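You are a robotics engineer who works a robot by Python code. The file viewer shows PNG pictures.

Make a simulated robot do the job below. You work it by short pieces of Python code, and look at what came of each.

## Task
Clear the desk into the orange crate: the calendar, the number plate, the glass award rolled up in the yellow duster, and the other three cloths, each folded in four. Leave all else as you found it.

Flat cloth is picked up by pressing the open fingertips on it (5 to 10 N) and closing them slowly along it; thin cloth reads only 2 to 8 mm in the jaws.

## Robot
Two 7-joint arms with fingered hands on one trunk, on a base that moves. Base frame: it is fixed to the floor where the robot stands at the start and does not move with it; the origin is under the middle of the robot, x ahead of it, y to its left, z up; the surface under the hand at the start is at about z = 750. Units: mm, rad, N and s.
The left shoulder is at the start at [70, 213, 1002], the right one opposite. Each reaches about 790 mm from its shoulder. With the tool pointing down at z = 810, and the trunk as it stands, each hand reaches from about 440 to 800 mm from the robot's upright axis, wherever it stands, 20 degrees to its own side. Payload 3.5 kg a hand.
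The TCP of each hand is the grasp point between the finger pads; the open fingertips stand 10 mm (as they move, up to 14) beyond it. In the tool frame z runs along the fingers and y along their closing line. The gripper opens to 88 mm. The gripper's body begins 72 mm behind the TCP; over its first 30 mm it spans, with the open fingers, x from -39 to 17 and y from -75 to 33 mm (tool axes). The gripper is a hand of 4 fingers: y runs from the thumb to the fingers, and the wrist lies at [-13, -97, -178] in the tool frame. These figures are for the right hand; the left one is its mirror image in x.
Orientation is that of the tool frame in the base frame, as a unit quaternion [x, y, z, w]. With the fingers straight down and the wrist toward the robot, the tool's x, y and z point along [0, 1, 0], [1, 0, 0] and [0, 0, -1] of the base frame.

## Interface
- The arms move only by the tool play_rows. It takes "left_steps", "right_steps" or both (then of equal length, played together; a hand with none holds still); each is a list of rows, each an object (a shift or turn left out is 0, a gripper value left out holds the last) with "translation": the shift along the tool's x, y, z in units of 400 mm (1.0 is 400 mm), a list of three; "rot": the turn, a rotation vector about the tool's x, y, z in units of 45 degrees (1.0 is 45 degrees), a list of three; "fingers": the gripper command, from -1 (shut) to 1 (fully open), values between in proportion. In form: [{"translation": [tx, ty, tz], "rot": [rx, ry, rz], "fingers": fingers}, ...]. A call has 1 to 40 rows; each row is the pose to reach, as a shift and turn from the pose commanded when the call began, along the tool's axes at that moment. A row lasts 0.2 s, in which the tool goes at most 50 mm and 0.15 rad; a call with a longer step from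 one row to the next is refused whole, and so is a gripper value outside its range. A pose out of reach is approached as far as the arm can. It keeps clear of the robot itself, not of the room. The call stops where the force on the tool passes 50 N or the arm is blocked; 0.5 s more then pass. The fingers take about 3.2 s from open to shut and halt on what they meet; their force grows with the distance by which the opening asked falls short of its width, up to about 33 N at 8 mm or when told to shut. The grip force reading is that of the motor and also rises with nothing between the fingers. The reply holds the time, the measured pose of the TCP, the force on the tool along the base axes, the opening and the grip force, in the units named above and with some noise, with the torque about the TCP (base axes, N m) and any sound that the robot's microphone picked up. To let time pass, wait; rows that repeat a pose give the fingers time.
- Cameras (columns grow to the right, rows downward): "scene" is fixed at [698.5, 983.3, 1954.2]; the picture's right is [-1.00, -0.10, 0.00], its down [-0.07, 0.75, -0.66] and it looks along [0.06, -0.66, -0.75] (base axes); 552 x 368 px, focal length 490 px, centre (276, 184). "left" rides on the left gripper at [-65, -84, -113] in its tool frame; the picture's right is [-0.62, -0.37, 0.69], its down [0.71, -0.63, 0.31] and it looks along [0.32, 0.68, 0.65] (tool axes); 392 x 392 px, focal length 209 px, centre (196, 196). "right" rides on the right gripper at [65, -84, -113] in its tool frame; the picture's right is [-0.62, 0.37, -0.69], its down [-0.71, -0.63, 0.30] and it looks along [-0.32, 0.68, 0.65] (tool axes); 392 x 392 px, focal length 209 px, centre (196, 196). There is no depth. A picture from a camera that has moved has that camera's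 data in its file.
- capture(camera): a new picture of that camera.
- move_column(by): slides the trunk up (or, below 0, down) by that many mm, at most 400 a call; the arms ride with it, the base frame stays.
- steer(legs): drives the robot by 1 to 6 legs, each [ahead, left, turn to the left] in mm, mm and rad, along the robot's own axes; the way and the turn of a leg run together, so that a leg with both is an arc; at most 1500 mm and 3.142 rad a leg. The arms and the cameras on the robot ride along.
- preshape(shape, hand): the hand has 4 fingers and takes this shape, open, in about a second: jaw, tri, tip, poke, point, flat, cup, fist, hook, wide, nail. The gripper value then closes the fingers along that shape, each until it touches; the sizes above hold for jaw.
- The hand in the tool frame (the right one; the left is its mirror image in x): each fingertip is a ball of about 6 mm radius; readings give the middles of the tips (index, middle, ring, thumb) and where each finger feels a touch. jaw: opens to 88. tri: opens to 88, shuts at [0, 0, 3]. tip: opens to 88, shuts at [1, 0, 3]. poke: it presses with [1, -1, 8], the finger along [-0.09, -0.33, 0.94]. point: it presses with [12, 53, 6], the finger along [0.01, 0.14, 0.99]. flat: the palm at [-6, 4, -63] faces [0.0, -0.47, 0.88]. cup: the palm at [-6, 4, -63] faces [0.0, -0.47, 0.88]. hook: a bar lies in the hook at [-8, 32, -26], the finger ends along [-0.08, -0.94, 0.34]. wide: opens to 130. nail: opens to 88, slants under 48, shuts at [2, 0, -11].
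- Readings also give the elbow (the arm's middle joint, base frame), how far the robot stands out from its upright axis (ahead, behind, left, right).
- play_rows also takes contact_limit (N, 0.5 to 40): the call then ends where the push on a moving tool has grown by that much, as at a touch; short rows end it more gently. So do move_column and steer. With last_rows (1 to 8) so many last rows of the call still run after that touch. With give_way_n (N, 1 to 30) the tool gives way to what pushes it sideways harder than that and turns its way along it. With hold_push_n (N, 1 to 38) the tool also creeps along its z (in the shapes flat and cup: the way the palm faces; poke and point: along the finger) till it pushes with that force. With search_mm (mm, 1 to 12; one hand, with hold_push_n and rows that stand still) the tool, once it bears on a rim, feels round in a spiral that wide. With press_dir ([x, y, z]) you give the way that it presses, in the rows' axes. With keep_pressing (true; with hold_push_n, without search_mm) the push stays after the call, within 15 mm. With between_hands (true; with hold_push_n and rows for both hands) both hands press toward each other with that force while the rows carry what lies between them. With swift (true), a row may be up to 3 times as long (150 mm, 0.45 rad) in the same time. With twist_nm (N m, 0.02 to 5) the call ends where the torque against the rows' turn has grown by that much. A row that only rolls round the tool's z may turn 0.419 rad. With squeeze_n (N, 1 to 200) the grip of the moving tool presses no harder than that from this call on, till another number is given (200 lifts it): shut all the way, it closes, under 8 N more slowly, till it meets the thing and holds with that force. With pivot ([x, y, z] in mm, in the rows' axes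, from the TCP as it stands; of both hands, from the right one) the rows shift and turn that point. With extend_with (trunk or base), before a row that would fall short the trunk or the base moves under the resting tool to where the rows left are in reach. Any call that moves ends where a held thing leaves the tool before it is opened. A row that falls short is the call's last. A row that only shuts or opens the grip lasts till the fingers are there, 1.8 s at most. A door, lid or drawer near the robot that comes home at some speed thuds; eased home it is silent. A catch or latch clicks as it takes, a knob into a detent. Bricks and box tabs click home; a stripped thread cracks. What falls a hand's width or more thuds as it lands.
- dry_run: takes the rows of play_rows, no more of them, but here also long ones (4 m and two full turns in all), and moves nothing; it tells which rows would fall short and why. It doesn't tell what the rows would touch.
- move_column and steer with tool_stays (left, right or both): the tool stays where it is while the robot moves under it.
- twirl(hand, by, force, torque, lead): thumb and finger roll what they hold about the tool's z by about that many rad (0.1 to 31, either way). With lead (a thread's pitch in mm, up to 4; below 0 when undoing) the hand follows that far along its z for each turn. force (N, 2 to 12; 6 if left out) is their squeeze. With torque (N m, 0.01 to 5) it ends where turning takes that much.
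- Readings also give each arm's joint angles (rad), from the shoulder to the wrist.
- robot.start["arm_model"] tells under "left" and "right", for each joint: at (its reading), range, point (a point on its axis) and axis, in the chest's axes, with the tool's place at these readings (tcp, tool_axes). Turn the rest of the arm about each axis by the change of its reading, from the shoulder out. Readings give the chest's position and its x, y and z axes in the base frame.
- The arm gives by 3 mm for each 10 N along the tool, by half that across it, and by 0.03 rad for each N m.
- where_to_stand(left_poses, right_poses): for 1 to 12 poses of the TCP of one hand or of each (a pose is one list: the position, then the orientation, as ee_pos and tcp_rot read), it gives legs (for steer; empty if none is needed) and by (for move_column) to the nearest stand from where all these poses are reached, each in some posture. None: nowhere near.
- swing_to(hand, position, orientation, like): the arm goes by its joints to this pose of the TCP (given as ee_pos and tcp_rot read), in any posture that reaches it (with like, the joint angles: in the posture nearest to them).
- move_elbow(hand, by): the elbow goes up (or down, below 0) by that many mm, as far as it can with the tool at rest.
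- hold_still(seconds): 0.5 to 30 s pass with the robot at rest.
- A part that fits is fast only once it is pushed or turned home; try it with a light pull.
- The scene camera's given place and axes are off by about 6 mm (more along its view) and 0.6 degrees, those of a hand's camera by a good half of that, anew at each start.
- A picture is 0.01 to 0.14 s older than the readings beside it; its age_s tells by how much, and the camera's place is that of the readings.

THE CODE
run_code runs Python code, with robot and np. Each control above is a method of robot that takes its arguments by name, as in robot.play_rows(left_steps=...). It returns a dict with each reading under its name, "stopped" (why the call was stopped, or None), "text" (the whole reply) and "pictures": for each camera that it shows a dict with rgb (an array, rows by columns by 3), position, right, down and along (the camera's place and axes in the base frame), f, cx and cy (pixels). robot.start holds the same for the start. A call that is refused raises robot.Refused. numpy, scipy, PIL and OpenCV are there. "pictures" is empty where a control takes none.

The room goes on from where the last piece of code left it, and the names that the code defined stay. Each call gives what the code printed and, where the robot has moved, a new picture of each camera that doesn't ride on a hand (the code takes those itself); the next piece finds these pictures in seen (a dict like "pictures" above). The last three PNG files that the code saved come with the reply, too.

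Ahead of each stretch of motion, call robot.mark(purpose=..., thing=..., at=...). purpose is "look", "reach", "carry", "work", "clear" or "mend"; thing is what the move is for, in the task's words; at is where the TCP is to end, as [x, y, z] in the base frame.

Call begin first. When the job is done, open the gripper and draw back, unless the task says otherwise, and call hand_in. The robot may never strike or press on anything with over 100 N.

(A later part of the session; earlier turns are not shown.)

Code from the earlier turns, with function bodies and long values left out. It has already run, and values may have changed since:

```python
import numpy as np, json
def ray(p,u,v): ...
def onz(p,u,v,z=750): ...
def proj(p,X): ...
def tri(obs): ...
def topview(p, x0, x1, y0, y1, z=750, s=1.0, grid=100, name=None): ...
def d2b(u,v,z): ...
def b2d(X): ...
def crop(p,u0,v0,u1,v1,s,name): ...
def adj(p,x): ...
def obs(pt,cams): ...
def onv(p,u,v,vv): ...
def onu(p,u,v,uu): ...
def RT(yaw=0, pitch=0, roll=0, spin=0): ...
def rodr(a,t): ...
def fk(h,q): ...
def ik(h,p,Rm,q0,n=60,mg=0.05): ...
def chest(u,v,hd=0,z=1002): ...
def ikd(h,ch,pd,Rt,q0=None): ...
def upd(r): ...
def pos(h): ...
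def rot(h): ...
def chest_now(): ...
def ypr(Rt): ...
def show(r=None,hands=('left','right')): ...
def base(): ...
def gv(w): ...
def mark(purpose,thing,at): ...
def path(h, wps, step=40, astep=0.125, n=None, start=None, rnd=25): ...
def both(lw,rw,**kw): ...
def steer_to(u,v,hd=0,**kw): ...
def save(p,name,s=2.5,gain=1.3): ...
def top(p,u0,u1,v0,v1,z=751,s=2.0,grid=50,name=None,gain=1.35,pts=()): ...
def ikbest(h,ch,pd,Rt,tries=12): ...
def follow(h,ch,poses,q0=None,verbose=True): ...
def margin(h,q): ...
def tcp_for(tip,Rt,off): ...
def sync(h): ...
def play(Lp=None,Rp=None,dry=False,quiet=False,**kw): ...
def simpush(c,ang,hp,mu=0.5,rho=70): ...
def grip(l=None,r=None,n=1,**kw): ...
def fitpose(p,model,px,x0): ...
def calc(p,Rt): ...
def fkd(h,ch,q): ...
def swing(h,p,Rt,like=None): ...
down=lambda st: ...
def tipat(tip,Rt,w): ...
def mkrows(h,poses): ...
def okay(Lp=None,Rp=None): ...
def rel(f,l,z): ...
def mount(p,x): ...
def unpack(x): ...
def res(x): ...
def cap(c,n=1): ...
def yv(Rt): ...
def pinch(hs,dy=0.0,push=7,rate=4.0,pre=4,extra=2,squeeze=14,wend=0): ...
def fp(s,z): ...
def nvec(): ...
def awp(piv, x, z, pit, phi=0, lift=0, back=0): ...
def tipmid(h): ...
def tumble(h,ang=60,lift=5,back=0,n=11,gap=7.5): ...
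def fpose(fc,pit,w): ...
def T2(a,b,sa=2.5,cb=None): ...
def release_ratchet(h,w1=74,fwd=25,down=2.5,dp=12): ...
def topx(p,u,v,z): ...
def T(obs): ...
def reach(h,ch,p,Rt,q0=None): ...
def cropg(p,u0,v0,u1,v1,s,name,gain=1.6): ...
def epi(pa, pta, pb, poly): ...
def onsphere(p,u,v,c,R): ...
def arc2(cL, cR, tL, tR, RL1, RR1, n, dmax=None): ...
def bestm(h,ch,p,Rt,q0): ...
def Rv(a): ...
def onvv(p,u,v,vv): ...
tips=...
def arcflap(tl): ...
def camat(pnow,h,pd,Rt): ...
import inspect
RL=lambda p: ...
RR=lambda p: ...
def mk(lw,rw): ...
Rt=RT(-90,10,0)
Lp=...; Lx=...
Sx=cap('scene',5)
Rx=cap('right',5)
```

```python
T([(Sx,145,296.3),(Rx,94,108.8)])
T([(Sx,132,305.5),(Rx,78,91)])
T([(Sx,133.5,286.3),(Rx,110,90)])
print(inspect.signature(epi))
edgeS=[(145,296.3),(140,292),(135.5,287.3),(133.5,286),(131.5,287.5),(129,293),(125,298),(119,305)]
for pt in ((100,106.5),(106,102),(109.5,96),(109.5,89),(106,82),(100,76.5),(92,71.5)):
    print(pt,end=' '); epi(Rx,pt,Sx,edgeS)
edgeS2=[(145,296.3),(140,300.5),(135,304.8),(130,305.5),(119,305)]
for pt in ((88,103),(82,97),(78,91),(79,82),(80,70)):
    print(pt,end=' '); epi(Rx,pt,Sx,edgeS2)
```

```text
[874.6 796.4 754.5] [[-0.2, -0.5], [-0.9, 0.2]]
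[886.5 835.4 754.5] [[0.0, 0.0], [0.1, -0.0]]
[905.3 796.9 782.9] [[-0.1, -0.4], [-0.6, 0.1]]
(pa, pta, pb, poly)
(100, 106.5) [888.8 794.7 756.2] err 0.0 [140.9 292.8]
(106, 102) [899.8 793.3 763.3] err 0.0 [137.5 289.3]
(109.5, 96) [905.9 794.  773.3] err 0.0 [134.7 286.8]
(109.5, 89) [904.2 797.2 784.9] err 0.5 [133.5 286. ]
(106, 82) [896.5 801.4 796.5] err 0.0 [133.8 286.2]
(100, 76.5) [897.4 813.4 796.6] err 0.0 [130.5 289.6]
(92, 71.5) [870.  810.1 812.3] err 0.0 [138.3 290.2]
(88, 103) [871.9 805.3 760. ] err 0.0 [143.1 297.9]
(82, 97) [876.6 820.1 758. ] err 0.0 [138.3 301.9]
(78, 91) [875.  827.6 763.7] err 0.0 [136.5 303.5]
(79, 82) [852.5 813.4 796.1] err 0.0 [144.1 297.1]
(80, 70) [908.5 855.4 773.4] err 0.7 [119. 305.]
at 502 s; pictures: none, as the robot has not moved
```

```python
for b in ((285,760),(300,780)):
    ch=chest(b[0],b[1],0,1085);print(b)
    for p,Rt in (((905,807,758),RT(0,0,40)),((890,807,758),RT(0,0,40)),((760,680,1090),RT(0,0,-10)),((760,680,1090),RT(45,0,0)),((760,680,1090),RT(-45,0,0))):
        reach('right',ch,p,Rt)
    for p,Rt in (((760,790,900),RT(0,0,-70)),((720,930,980),RT(0,0,-50))):
        reach('left',ch,p,Rt); reach('left',ch,p,Rt,q0=[2.0,0.6,0.8,1.8,0.7,0.2,0])
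```

```text
(285, 760)
right [905 807 758] err 0.0 0.0 [1.55, 0.2, 0.89, 1.22, 0.07, 0.17, -0.22] margin 0.60 j2
right [890 807 758] err 0.2 0.0 [1.56, 0.23, 0.88, 1.31, 0.07, 0.23, -0.22] margin 0.63 j2
right [ 760  680 1090] err 0.0 0.0 [2.74, 0.15, 0.95, 1.81, 1.09, -0.38, -0.11] margin 0.23 j1
right [ 760  680 1090] err 0.1 0.0 [2.66, 0.54, 0.9, 1.84, 0.64, -0.51, -0.81] margin 0.31 j1
right [ 760  680 1090] err 0.0 0.0 [2.69, -0.09, 0.9, 1.57, 1.38, -0.61, 0.47] margin 0.09 j5
left [760 790 900] err 0.1 0.0 [2.02, 0.49, 0.21, 2.08, -0.91, 0.36, -0.19] margin 0.43 j4
left [760 790 900] err 0.2 0.0 [1.65, 0.93, 0.91, 2.11, -0.32, 0.26, -0.41] margin 0.40 j4
left [720 930 980] err 0.0 0.0 [2.75, 0.42, -0.41, 2.3, -0.81, -0.01, -0.12] margin 0.21 j4
left [720 930 980] err 0.0 0.0 [2.41, 1.44, 0.82, 2.31, 0.54, -0.03, -0.33] margin 0.20 j4
(300, 780)
right [905 807 758] err 0.1 0.0 [1.57, 0.28, 0.87, 1.34, 0.05, 0.22, -0.25] margin 0.68 j2
right [890 807 758] err 0.0 0.0 [1.59, 0.31, 0.87, 1.42, 0.04, 0.27, -0.25] margin 0.71 j2
right [ 760  680 1090] err 0.0 0.0 [2.78, 0.22, 0.95, 1.91, 1.09, -0.37, -0.1] margin 0.18 j1
right [ 760  680 1090] err 0.1 0.0 [2.71, 0.61, 0.88, 1.91, 0.66, -0.51, -0.83] margin 0.26 j1
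right [ 760  680 1090] err 0.0 0.0 [2.74, -0.02, 0.92, 1.7, 1.37, -0.59, 0.51] margin 0.10 j5
left [760 790 900] err 0.2 0.0 [2.0, 0.44, 0.23, 2.13, -0.93, 0.44, -0.23] margin 0.38 j4
left [760 790 900] err 0.0 0.0 [1.62, 0.89, 0.93, 2.16, -0.34, 0.35, -0.43] margin 0.35 j4
left [720 930 980] err 0.1 0.0 [2.75, 0.36, -0.4, 2.39, -0.83, 0.06, -0.14] margin 0.13 j4
left [720 930 980] err 0.0 0.0 [2.41, 1.42, 0.84, 2.39, 0.53, 0.04, -0.27] margin 0.12 j4
at 502 s; pictures: none, as the robot has not moved
```

```python
mark('reach','brown cloth',(905,775,797))
steer_to(278,752,0)
upd(robot.preshape(shape='tip',hand='left'))
Rg=RT(0,0,40)
Lp,Rp=both([((735,1070,980),RT(-45,0,-20),gv(40)),((750,1010,990),RT(0,0,-45),gv(26))],
           [((870,700,865),RT(0,0,32),gv(30)),((905,772,800),Rg,gv(30))],step=28)
if okay(Lp,Rp):
    play(Lp,Rp)
    Sx=cap('scene',3);Lx=cap('left',3);Rx=cap('right',3);save(Lx,'l.png');save(Rx,'r.png')
```

```text
stopped: None | t 503.7 | []
left pos [ 734.4 1123.9  929.9] ypr [-75.   -5.   -0.1] F [ 0.3  0.  -0.1] w 55.3 g 0.0 q [2.42, 0.39, -0.66, 1.49, -1.11, -0.8, -1.2] elb [ 540.3 1091.9 1270. ]
right pos [766.6 569.6 880.6] ypr [-0.3  5.  14.6] F [0.8 0.4 0.2] w 23.0 g 0.2 q [2.32, 0.86, 0.63, 2.22, 0.54, 0.42, -0.37] elb [ 510.9  326.5 1210.1]
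chest [ 278.6  752.8 1085.6] hd -0.2 [548.3, 585.7, -0.399] [-649.0, 191.0]
dry 14 every row is in reach
left fingertips at the last pose, as now bent (base frame): [[1130.0, 617.0, 989.0], [1094.0, 667.0, 1012.0], [1097.0, 682.0, 1007.0], [1039.0, 656.0, 990.0]]
right fingertips at the last pose, as now bent (base frame): [[1150.0, 352.0, 798.0], [1120.0, 330.0, 826.0], [1111.0, 317.0, 823.0], [1119.0, 365.0, 799.0]]
stopped: None | t 508.4 | ["left joints allow a turn about the tool's z of: [1.396, -4.363]", "right joints allow a turn about the tool's z of: [1.222, -1.222]"]
left pos [ 749.3 1010.9  990. ] ypr [ -0.2  -0.  -44.9] F [-0.2 -0.2  0.2] w 23.7 g 0.1 q [2.78, 0.5, -0.51, 2.03, -0.77, -0.27, -0.09] elb [ 459.1 1119.4 1312. ]
right pos [905.1 771.8 800.1] ypr [-0.3 -0.1 40. ] F [0.9 0.6 0.6] w 31.5 g 0.0 q [1.68, 0.29, 0.87, 1.34, 0.1, 0.14, -0.18] elb [ 634.6  475.8 1098.9]
at 508 s; pictures: scene, l.png, r.png
```

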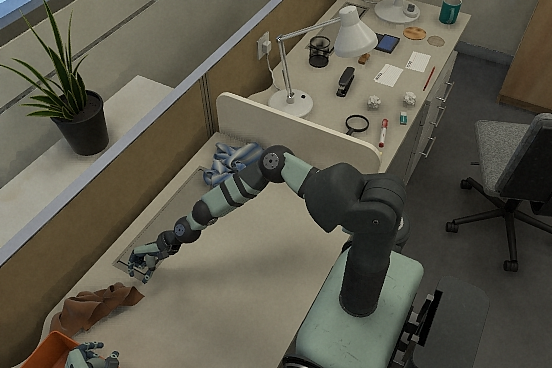

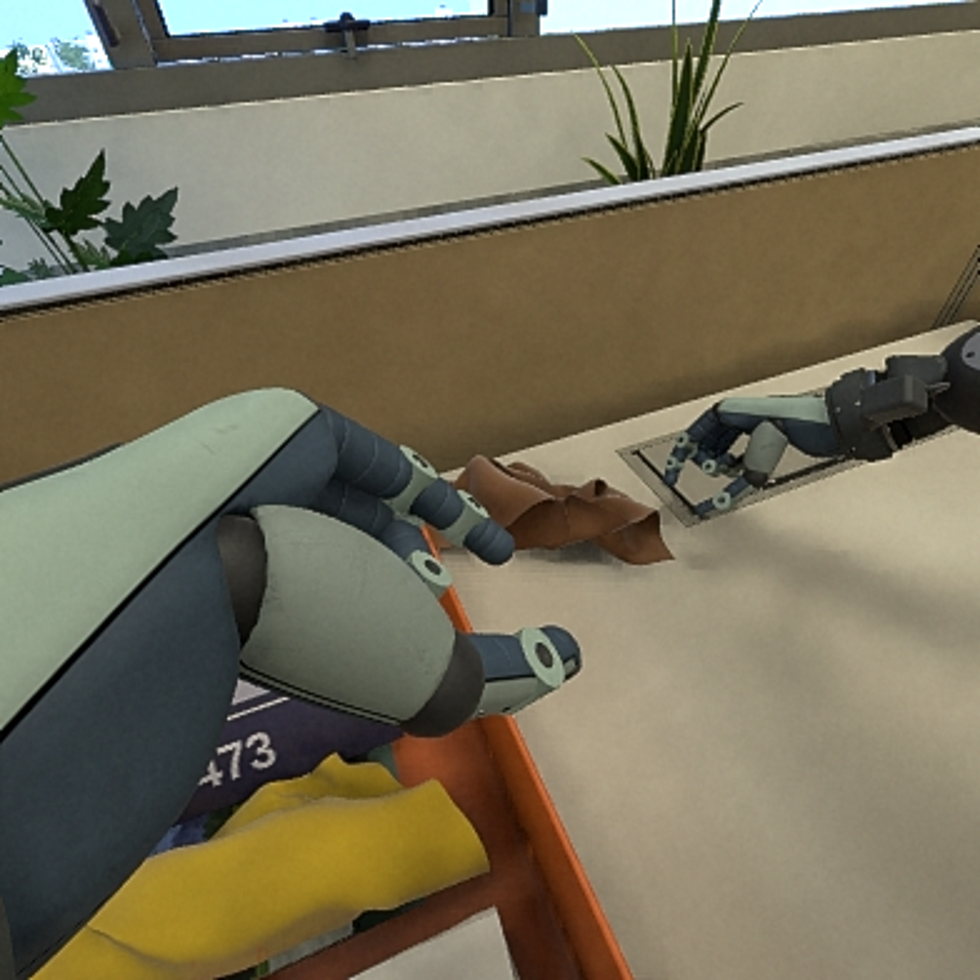

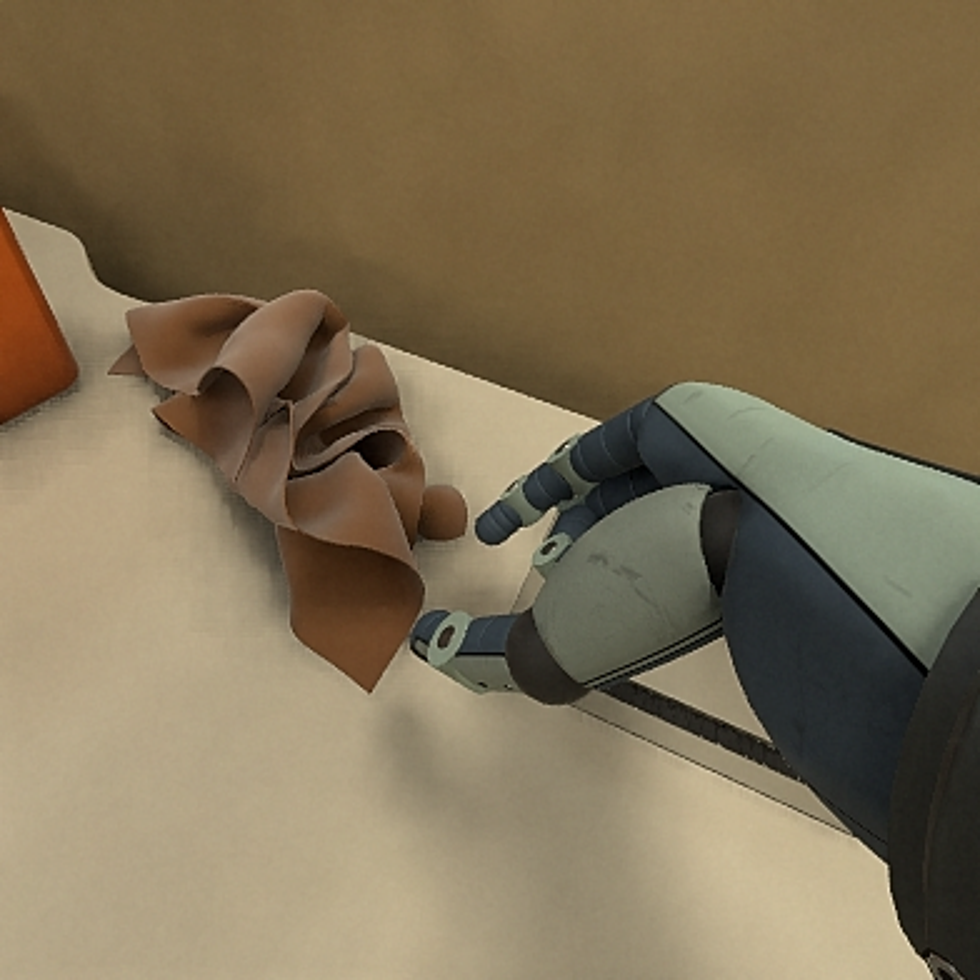

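```python
for z in (750,753): print(z,b2d(onz(Rx,370/2.5,692/2.5,z)),b2d(onz(Rx,293/2.5,630/2.5,z)),b2d(onz(Rx,395/2.5,657/2.5,z)))
T([(Rx,370/2.5,692/2.5),(Lx,675/2.5,559/2.5),(Sx,145,296.3)])
edgeS=[(145,296.3),(140,292),(135.5,287.3),(133.5,286),(131.5,287.5),(129,293),(125,298),(119,305)]
for pt in ((390,662),(410,630),(424,598),(418,572),(395,556),(360,546),(320,538),(278,524)):
    print(pt,end=' '); epi(Rx,(pt[0]/2.5,pt[1]/2.5),Sx,edgeS)
print(tips('right'))
print([proj(Rx,d2b(*t)) for t in tips('right')])
cropg(Rx,100,190,210,300,8,'r.png',1.5)
```

```text
750 [881.5 793.5 750. ] [889.4 829.6 750. ] [896.1 792.  750. ]
753 [880.4 792.8 753. ] [888.3 828.3 753. ] [894.8 791.4 753. ]
[884.4 794.9 738.7] [[0.6, 1.6], [1.2, 0.4], [-1.5, 0.3]]
(390, 662) [893.5 792.6 750.3] err 0.1 [140.5 292.4]
(410, 630) [904.6 790.8 756.2] err 0.0 [137.2 289.1]
(424, 598) [914.5 790.6 763.4] err 0.0 [133.8 286.2]
(418, 572) [918.7 796.8 766.4] err 3.9 [131.6 287.5]
(395, 556) [909.6 801.6 783.4] err 4.8 [131.7 287.3]
(360, 546) [899.4 807.1 799.1] err 2.8 [131.7 287.3]
(320, 538) [890.  812.  812.9] err 0.0 [131.7 287.3]
(278, 524) [877.7 812.7 831.3] err 0.0 [133.7 286.1]
[[924.9 773.  797.9]
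 [901.8 740.5 825.7]
 [898.9 725.7 822.9]
 [883.2 773.4 798.7]]
[array([197.1, 214.7]), array([238.7, 232.1]), array([260. , 247.8]), array([174. , 256.9])]
at 508 s; pictures: r.png
```

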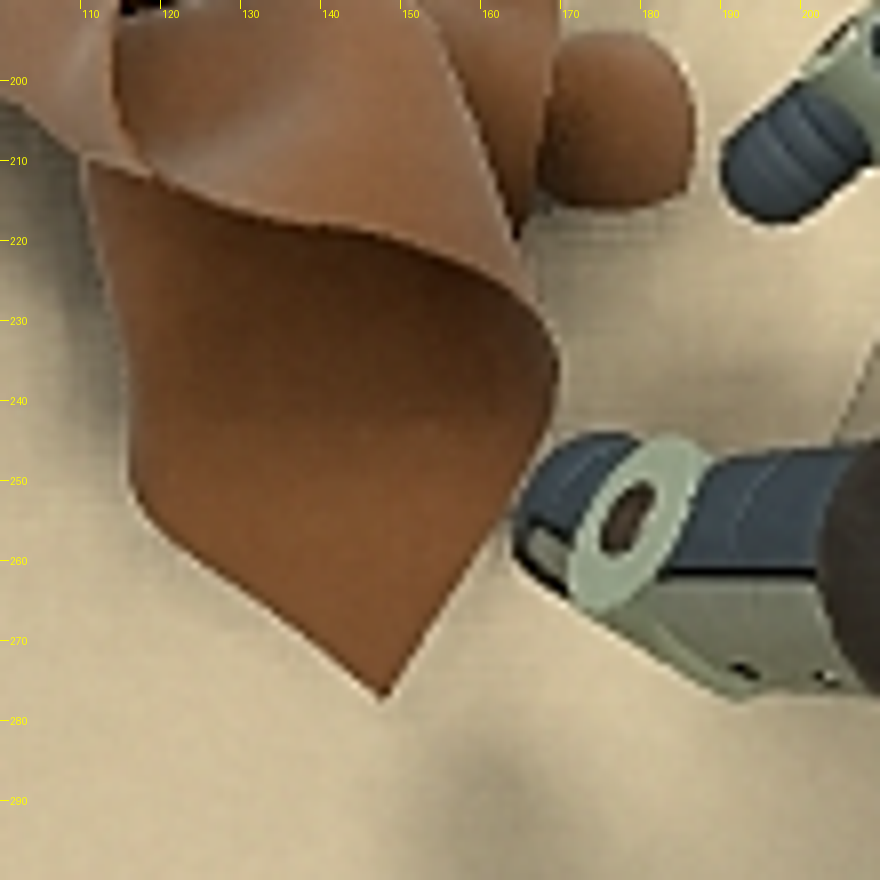

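```python
def scoop(h,w0,dy,push=4,rate=4,pre=3,extra=2,squeeze=10):
    n=int(np.ceil(w0/rate)); rows=[]
    for i in range(pre): rows.append({'translation':[0,0,0],'fingers':gv(w0)})
    for i in range(1,n+1): rows.append({'translation':[0,dy*i/n/400,0],'fingers':gv(w0*(1-i/n))})
    for i in range(extra): rows.append({'translation':[0,dy/400,0],'fingers':-1})
    d=rot(h).inv().apply([0,0,-1]) 
    return rows,d
print(rot('right').as_matrix(), Rg.as_matrix())
mark('reach','brown cloth',(907,803,762))
Rp=path('right',[((907,794,773),Rg,gv(30),15),((907,803,762),Rg,gv(30),8)],step=15)
if okay(None,Rp):
    play(None,Rp)
    Lx=cap('left',3);Rx=cap('right',3);cropg(Rx,120,170,240,290,8,'r.png',1.5);cropg(Lx,220,170,310,250,10,'l.png',1.5)
```

```text
[[ 0.3  0.9  0.3]
 [ 0.7 -0.4  0.6]
 [ 0.6 -0.  -0.8]] [[ 0.3  0.9  0.3]
 [ 0.7 -0.4  0.6]
 [ 0.6  0.  -0.8]]
dry 6 every row is in reach
right fingertips at the last pose, as now bent (base frame): [[1168.0, 379.0, 760.0], [1134.0, 358.0, 788.0], [1125.0, 344.0, 785.0], [1129.0, 395.0, 761.0]]
stopped: None | t 509.9 | ["right joints allow a turn about the tool's z of: [1.047, -1.047]"]
right pos [906.7 802.8 762.5] ypr [ 0.3  0.2 40. ] F [1.1 0.6 0.7] w 31.5 g 0.0 q [1.57, 0.18, 0.86, 1.19, 0.06, 0.15, -0.19] elb [ 639.2  508.  1067. ]
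at 510 s; pictures: scene, r.png, l.png
```

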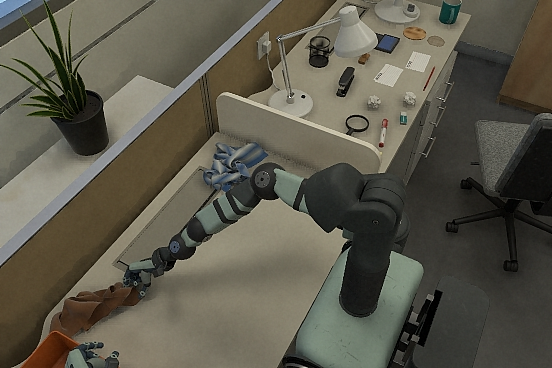

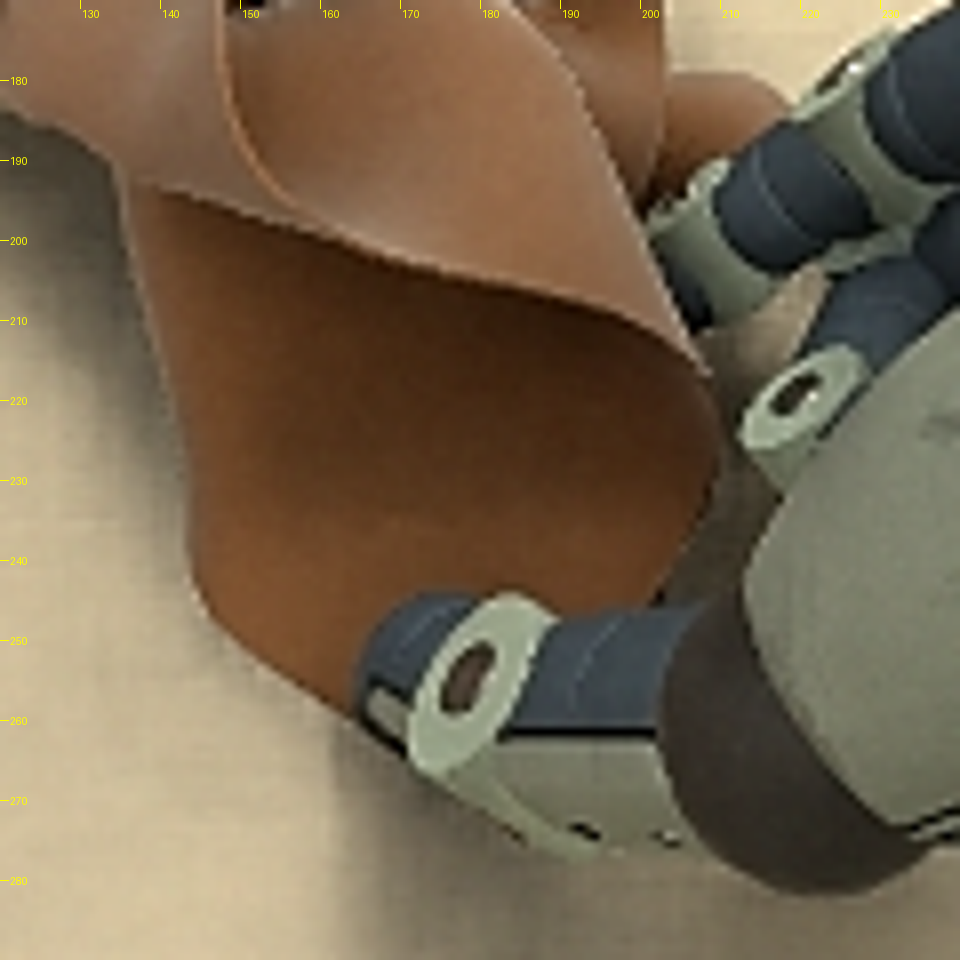

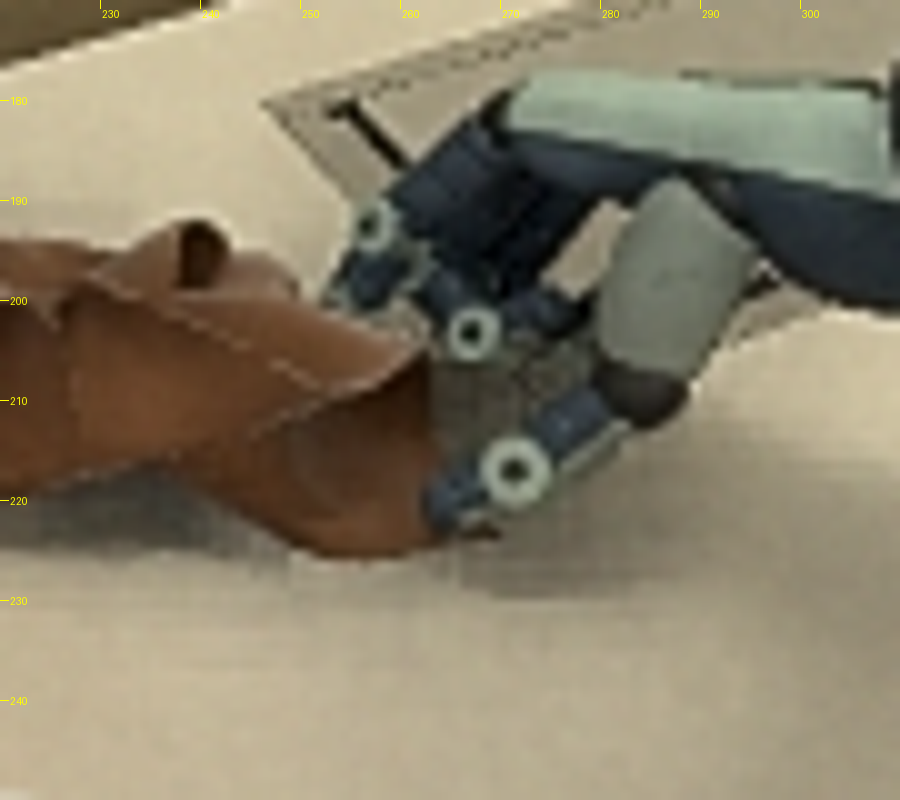

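```python
tt=tips('right')[3]
print(tt,proj(Rx,d2b(tt[0],tt[1],750))+np.array([-1.5,-4.3]))
for px in ((147,248.5),(164,259.5)): print(b2d(onz(Rx,px[0]+1.5,px[1]+4.3,750)))
def scoop(h,w0,dy,sh=(0,0,0),push=4,rate=4,pre=3,extra=2,squeeze=10):
    Ri=rot(h).inv()
    s=Ri.apply(d2b(*sh)-d2b(0,0,0))
    n=int(np.ceil(w0/rate)); rows=[]
    for i in range(pre): rows.append({'translation':list(s/400),'fingers':gv(w0)})
    for i in range(1,n+1): rows.append({'translation':list((s+[0,dy*i/n,0])/400),'fingers':max(-1,gv(w0*(1-i/n)))})
    for i in range(extra): rows.append({'translation':list((s+[0,dy,0])/400),'fingers':-1})
    r=robot.play_rows(**{h+'_steps':rows},hold_push_n=push,press_dir=list(Ri.apply([0,0,-1])),squeeze_n=squeeze)
    upd(r); show(r,(h,)); return r
mark('work','brown cloth',(898,805,757))
r=scoop('right',30,-11,sh=(3,2,-2))
Lx=cap('left',3);Rx=cap('right',3);cropg(Rx,120,170,240,290,8,'r.png',1.5);cropg(Lx,220,170,310,250,10,'l.png',1.5)
```

```text
[884.8 804.2 760.9] [171.7 260.1]
[884.9 824.1 750. ]
[882.8 809.2 750. ]
stopped: None | t 513.0 | ["right joints allow a turn about the tool's z of: [1.047, -1.047]"]
right pos [899.4 804.7 757. ] ypr [ 0.2  0.3 40.1] F [0.8 0.4 3.6] w 8.4 g 9.8 q [1.56, 0.18, 0.85, 1.22, 0.05, 0.18, -0.2] elb [ 639.8  507.3 1065. ]
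at 513 s; pictures: scene, r.png, l.png
```

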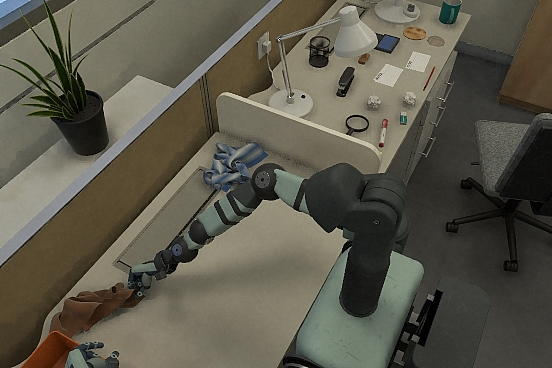

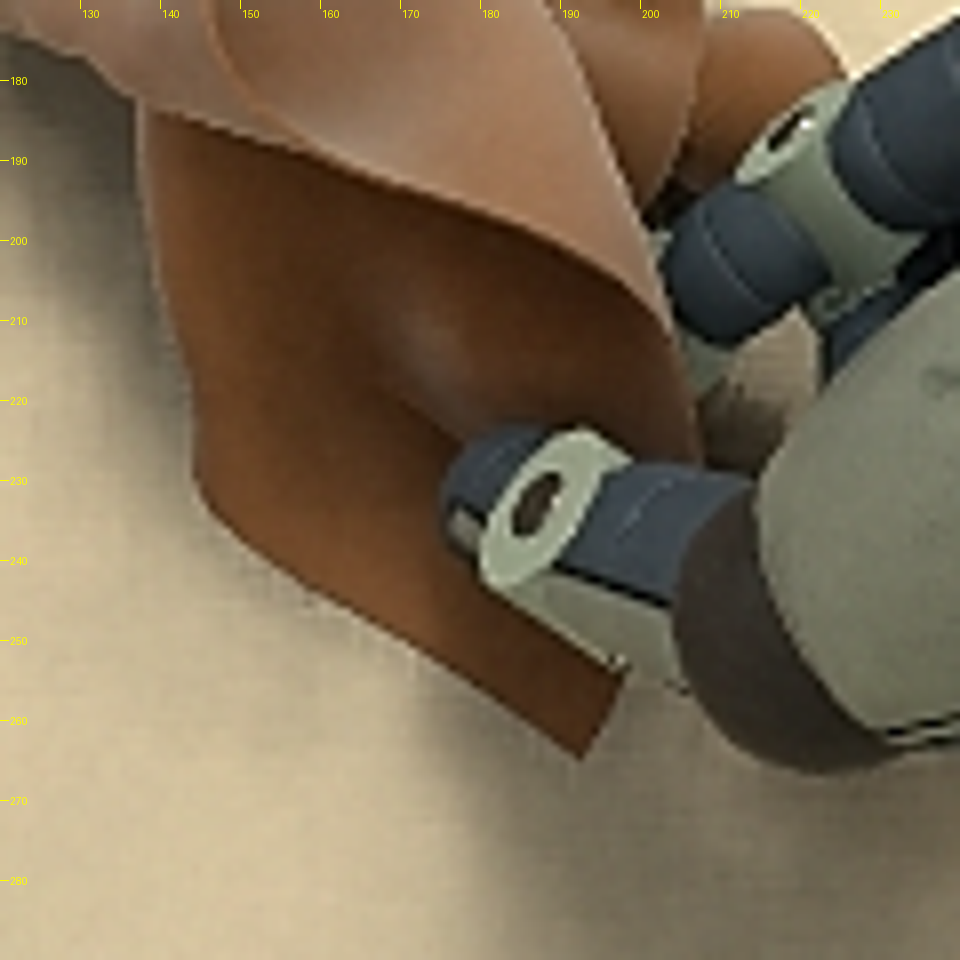

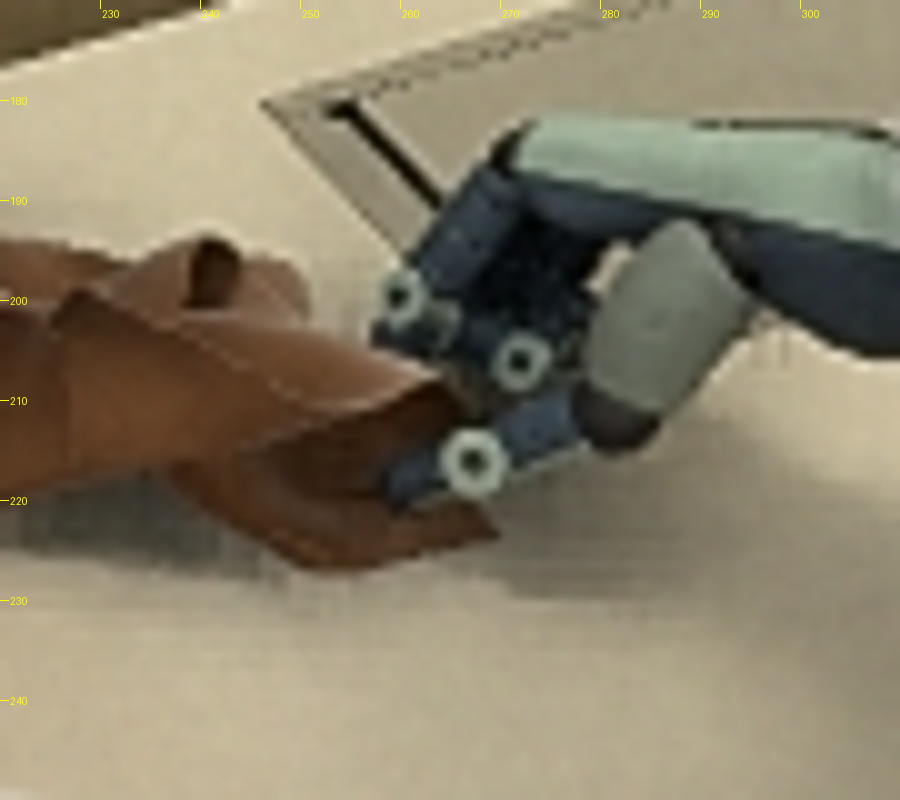

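```python
mark('carry','brown cloth',(860,770,880))
Rp=path('right',[((897,802,785),Rg,None,12),((865,770,880),RT(0,0,22),None,22)],step=20)
if okay(None,Rp):
    play(None,Rp)
    Lx=cap('left',3);Rx=cap('right',3);save(Lx,'l.png');save(Rx,'r.png')
```

```text
dry 9 every row is in reach
right fingertips at the last pose, as now bent (base frame): [[1103.0, 371.0, 879.0], [1086.0, 349.0, 923.0], [1079.0, 335.0, 923.0], [1093.0, 374.0, 881.0]]
stopped: None | t 515.3 | ["right joints allow a turn about the tool's z of: [1.047, -2.094]"]
right pos [865.4 769.1 880.2] ypr [ 0.1 -0.3 21.6] F [1.  0.5 0.3] w 7.0 g 4.4 q [2.04, 0.19, 0.88, 1.58, 0.54, 0.15, -0.01] elb [ 616.   503.8 1201.8]
at 515 s; pictures: scene, l.png, r.png
```

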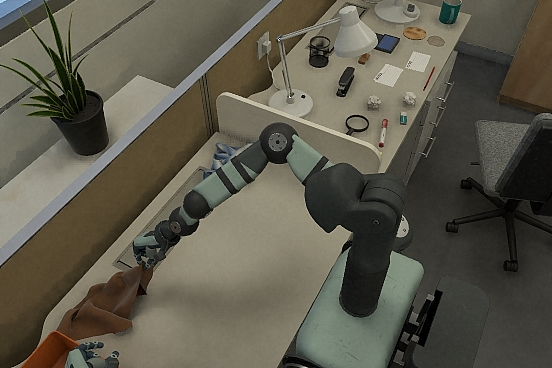

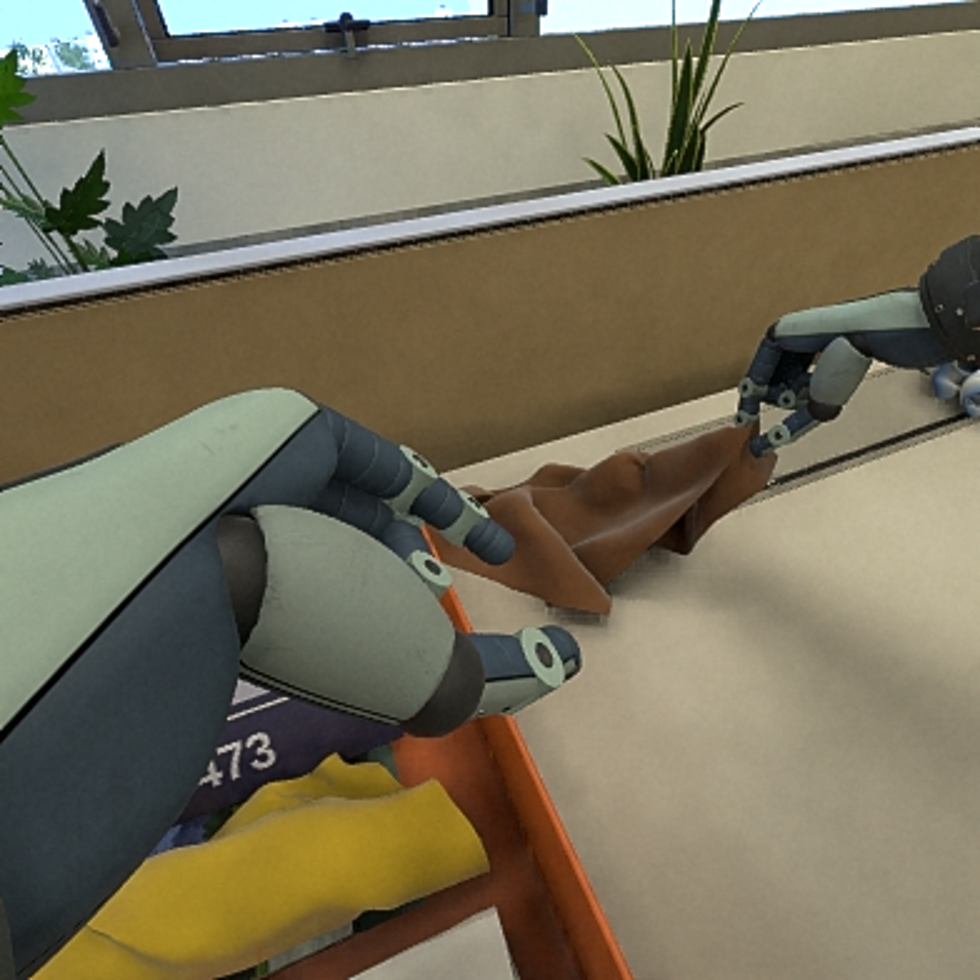

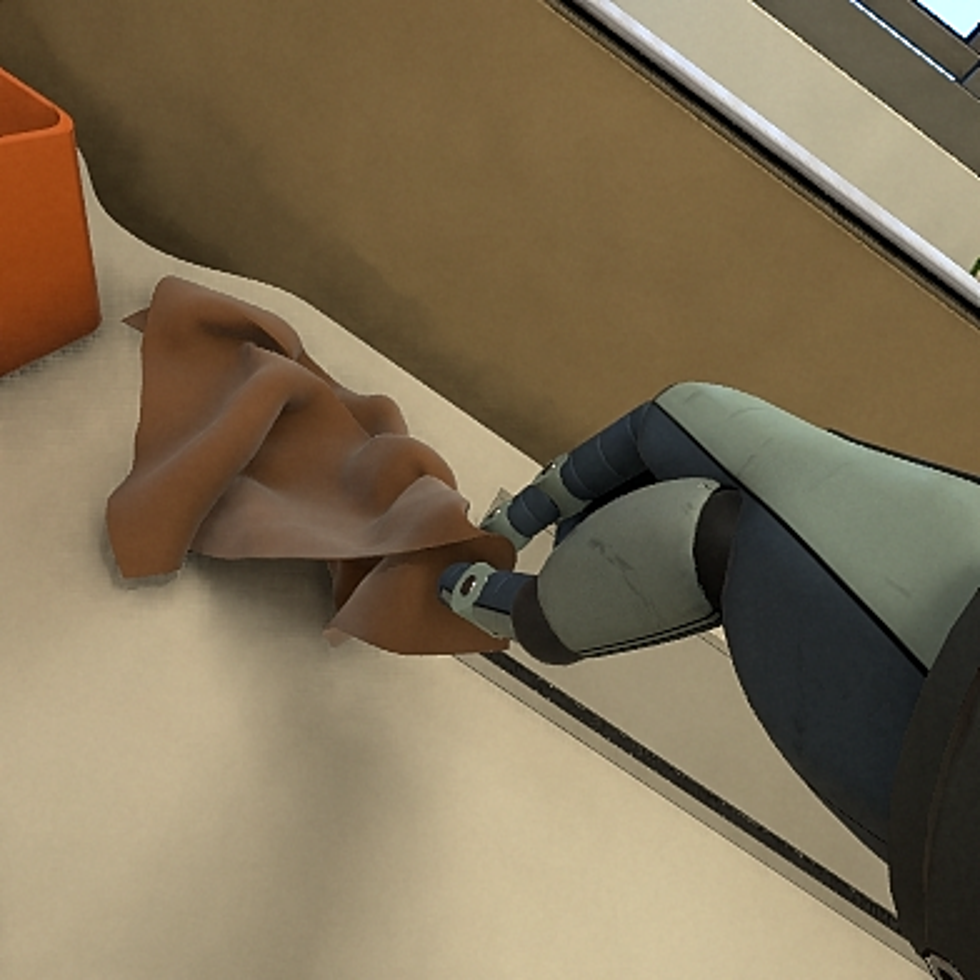

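```python
mark('carry','brown cloth',(765,690,1095))
Rp=path('right',[((820,740,1000),RT(0,0,8),None),((765,690,1095),RT(0,0,0),None)],step=25)
if okay(None,Rp):
    play(None,Rp)
    upd(robot.hold_still(seconds=1.0))
    Sx=cap('scene',3);Lx=cap('left',3);Rx=cap('right',3);save(Sx,'s.png');save(Lx,'l.png');save(Rx,'r.png')
```

```text
dry 12 every row is in reach
right fingertips at the last pose, as now bent (base frame): [[979.0, 334.0, 1093.0], [968.0, 330.0, 1142.0], [961.0, 318.0, 1148.0], [969.0, 339.0, 1094.0]]
stopped: None | t 518.2 | ["right joints allow a turn about the tool's z of: [0.873, -2.793]"]
right pos [ 764.1  689.  1094.9] ypr [-0.   0.1  0.3] F [ 0.8  0.5 -0.2] w 7.0 g 3.9 q [2.69, 0.26, 1.02, 1.81, 1.05, -0.34, -0.06] elb [ 486.9  485.9 1341. ]
at 519 s; pictures: scene, s.png, l.png, r.png
```

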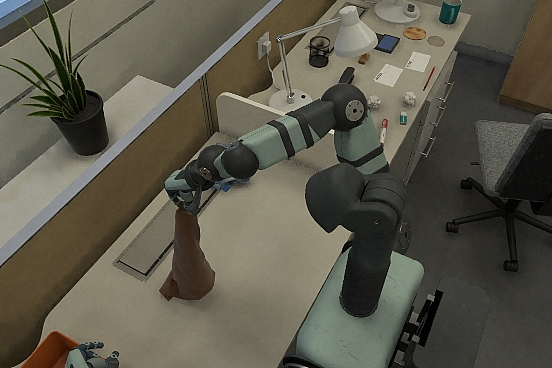

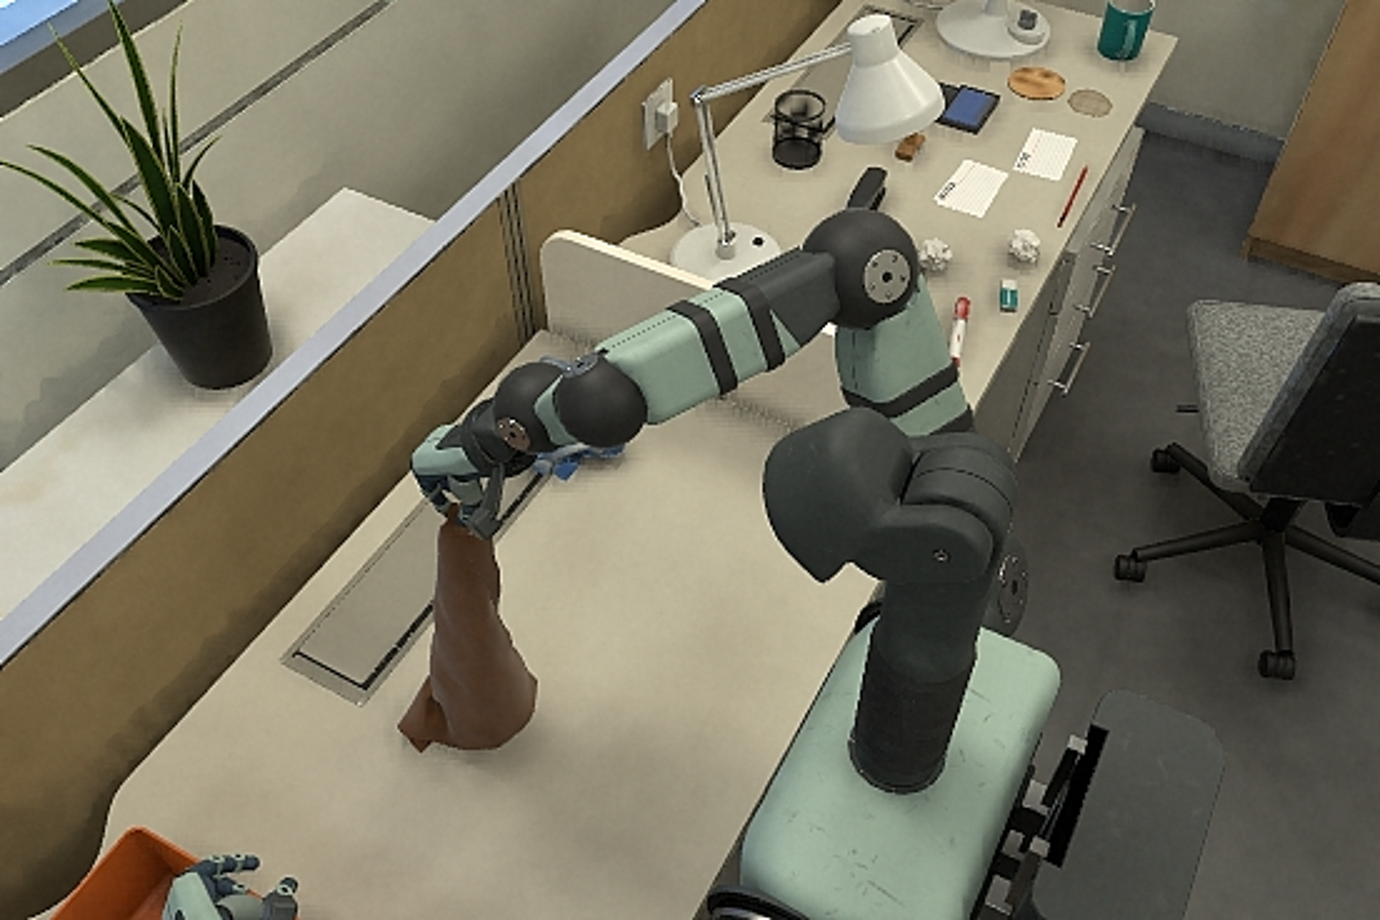

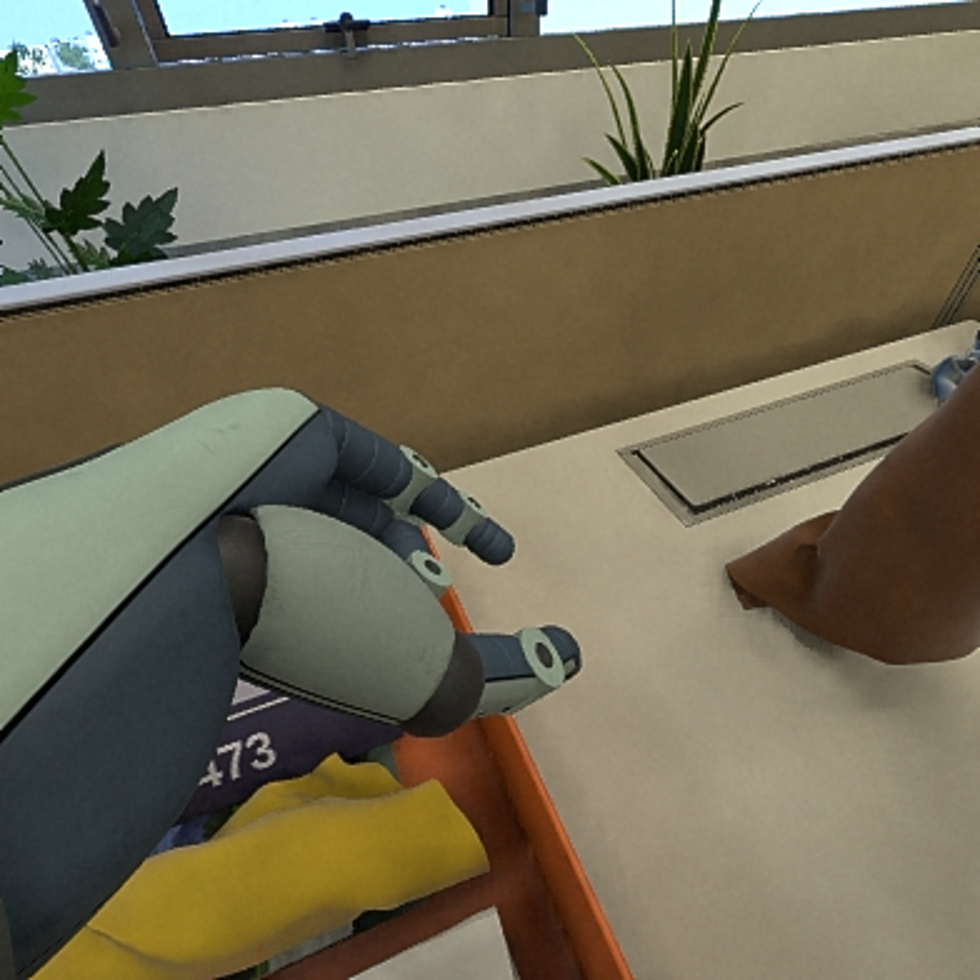

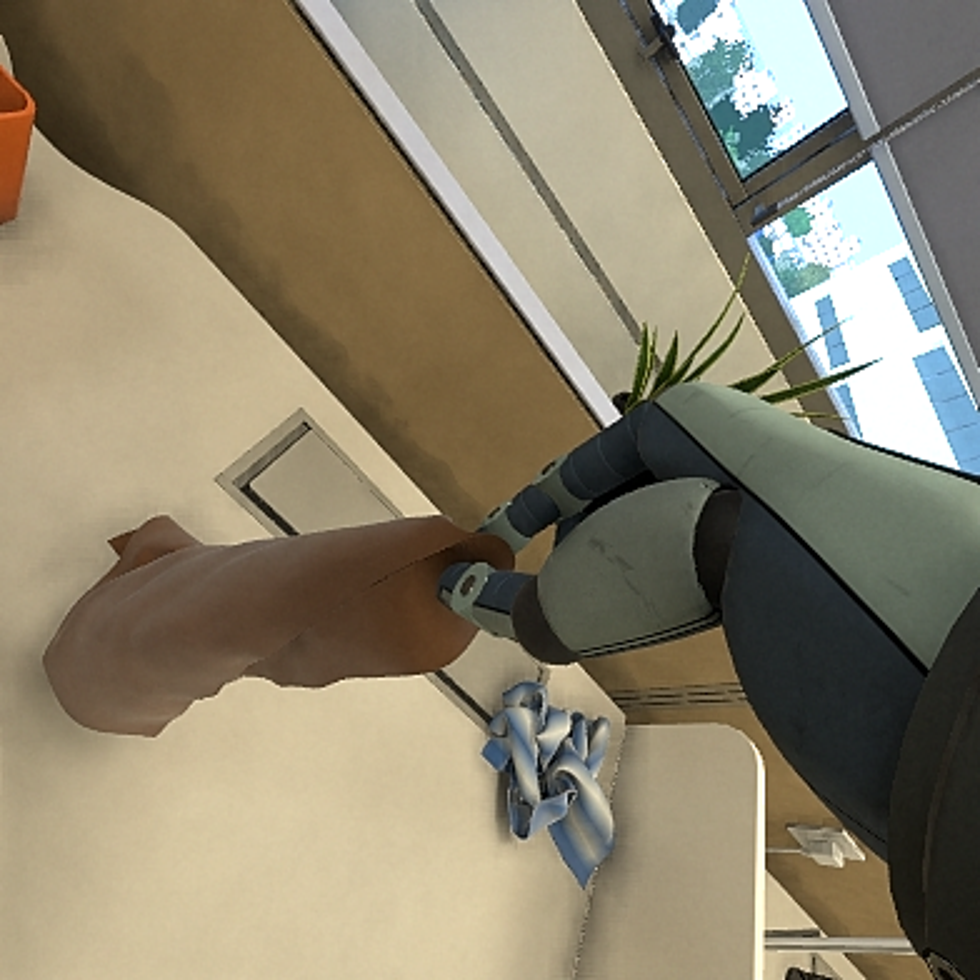

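```python
T([(Rx,157/2.5,737/2.5),(Sx,537/2.5,682/2.5)])
T([(Rx,107/2.5,542/2.5),(Sx,421/2.5,752/2.5),(Lx,746/2.5,610/2.5)])
T([(Rx,160/2.5,516/2.5),(Sx,398/2.5,728/2.5),(Lx,726/2.5,566/2.5)])
cropg(Sx,150,190,230,310,8,'s.png',2.0);cropg(Rx,10,190,210,310,6,'r.png',1.6)
```

```text
[727.7 667.7 801.8] [[-0.0, -0.1], [0.1, -0.0]]
[816.4 776.9 741. ] [[1.3, 0.0], [-0.9, 0.9], [1.6, 0.4]]
[853.5 767.4 748.3] [[1.1, -0.2], [-1.1, 0.6], [1.6, 0.9]]
at 519 s; pictures: s.png, r.png
```

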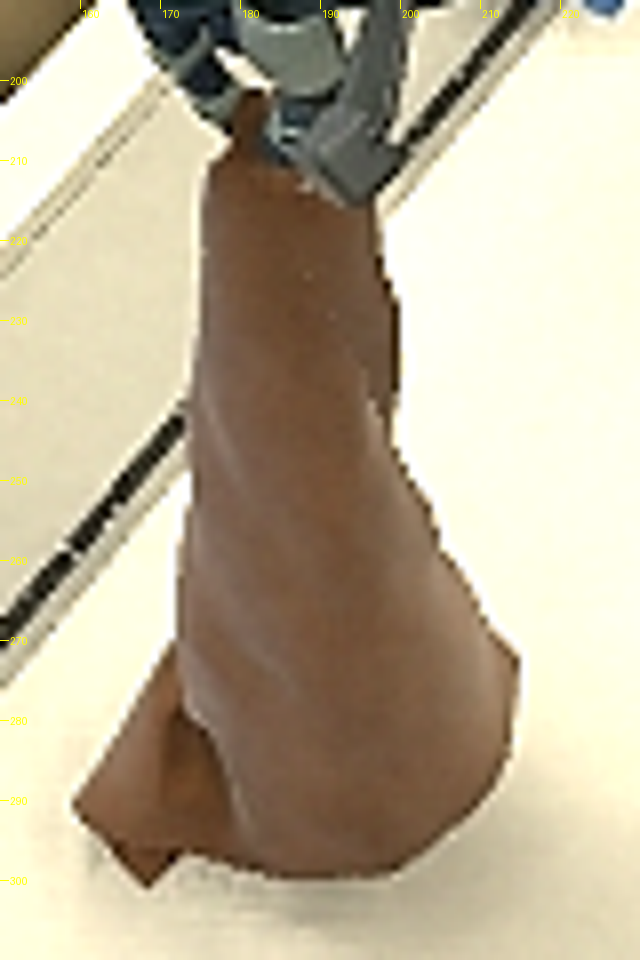

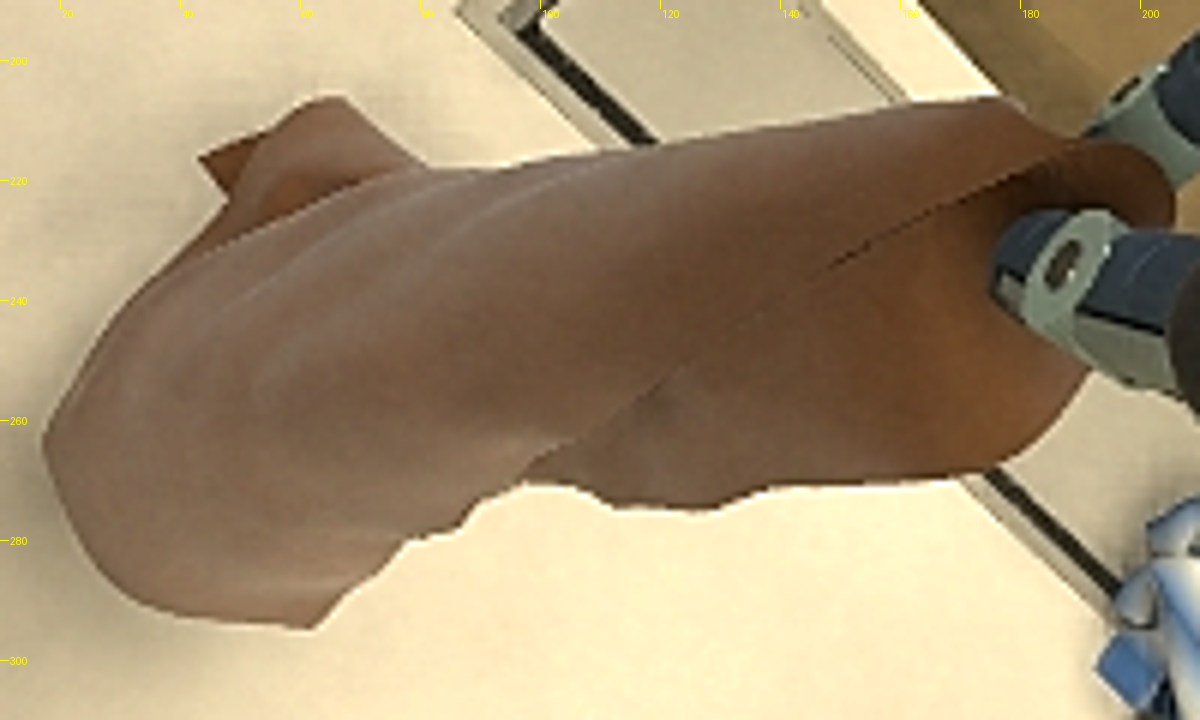

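```python
ch=chest(278.6,752.8,0,1185)
for p,Rt in (((720,690,1195),RT(60,0,0)),((700,690,1195),RT(115,0,0)),((700,690,1195),RT(140,0,0))):
    reach('right',ch,p,Rt)
for p,Rt in (((740,730,910),RT(-30,0,-70)),((780,800,930),RT(-30,0,-70)),((740,730,910),RT(0,0,-70))):
    reach('left',ch,p,Rt)
```

```text
right [ 720  690 1195] err 0.0 0.0 [2.61, 0.6, 1.02, 1.87, 0.65, -0.61, -0.99] margin 0.35 j1
right [ 700  690 1195] err 0.3 0.0 [2.51, 0.45, 0.91, 1.58, 0.42, -1.26, -1.76] margin 0.46 j1
right [ 700  690 1195] err 0.4 0.0 [2.48, 0.28, 0.79, 1.41, 0.27, -1.57, -2.07] margin 0.44 j6
left [740 730 910] err 0.0 0.0 [1.63, 0.32, 0.36, 1.47, -0.94, -0.24, -0.13] margin 0.53 j5
left [780 800 930] err 0.0 0.0 [1.63, 0.45, 0.37, 1.29, -1.0, -0.46, -0.0] margin 0.47 j5
left [740 730 910] err 0.0 0.0 [1.64, 0.36, 0.37, 1.89, -0.97, 0.48, -0.34] margin 0.50 j5
at 519 s; pictures: none, as the robot has not moved
```

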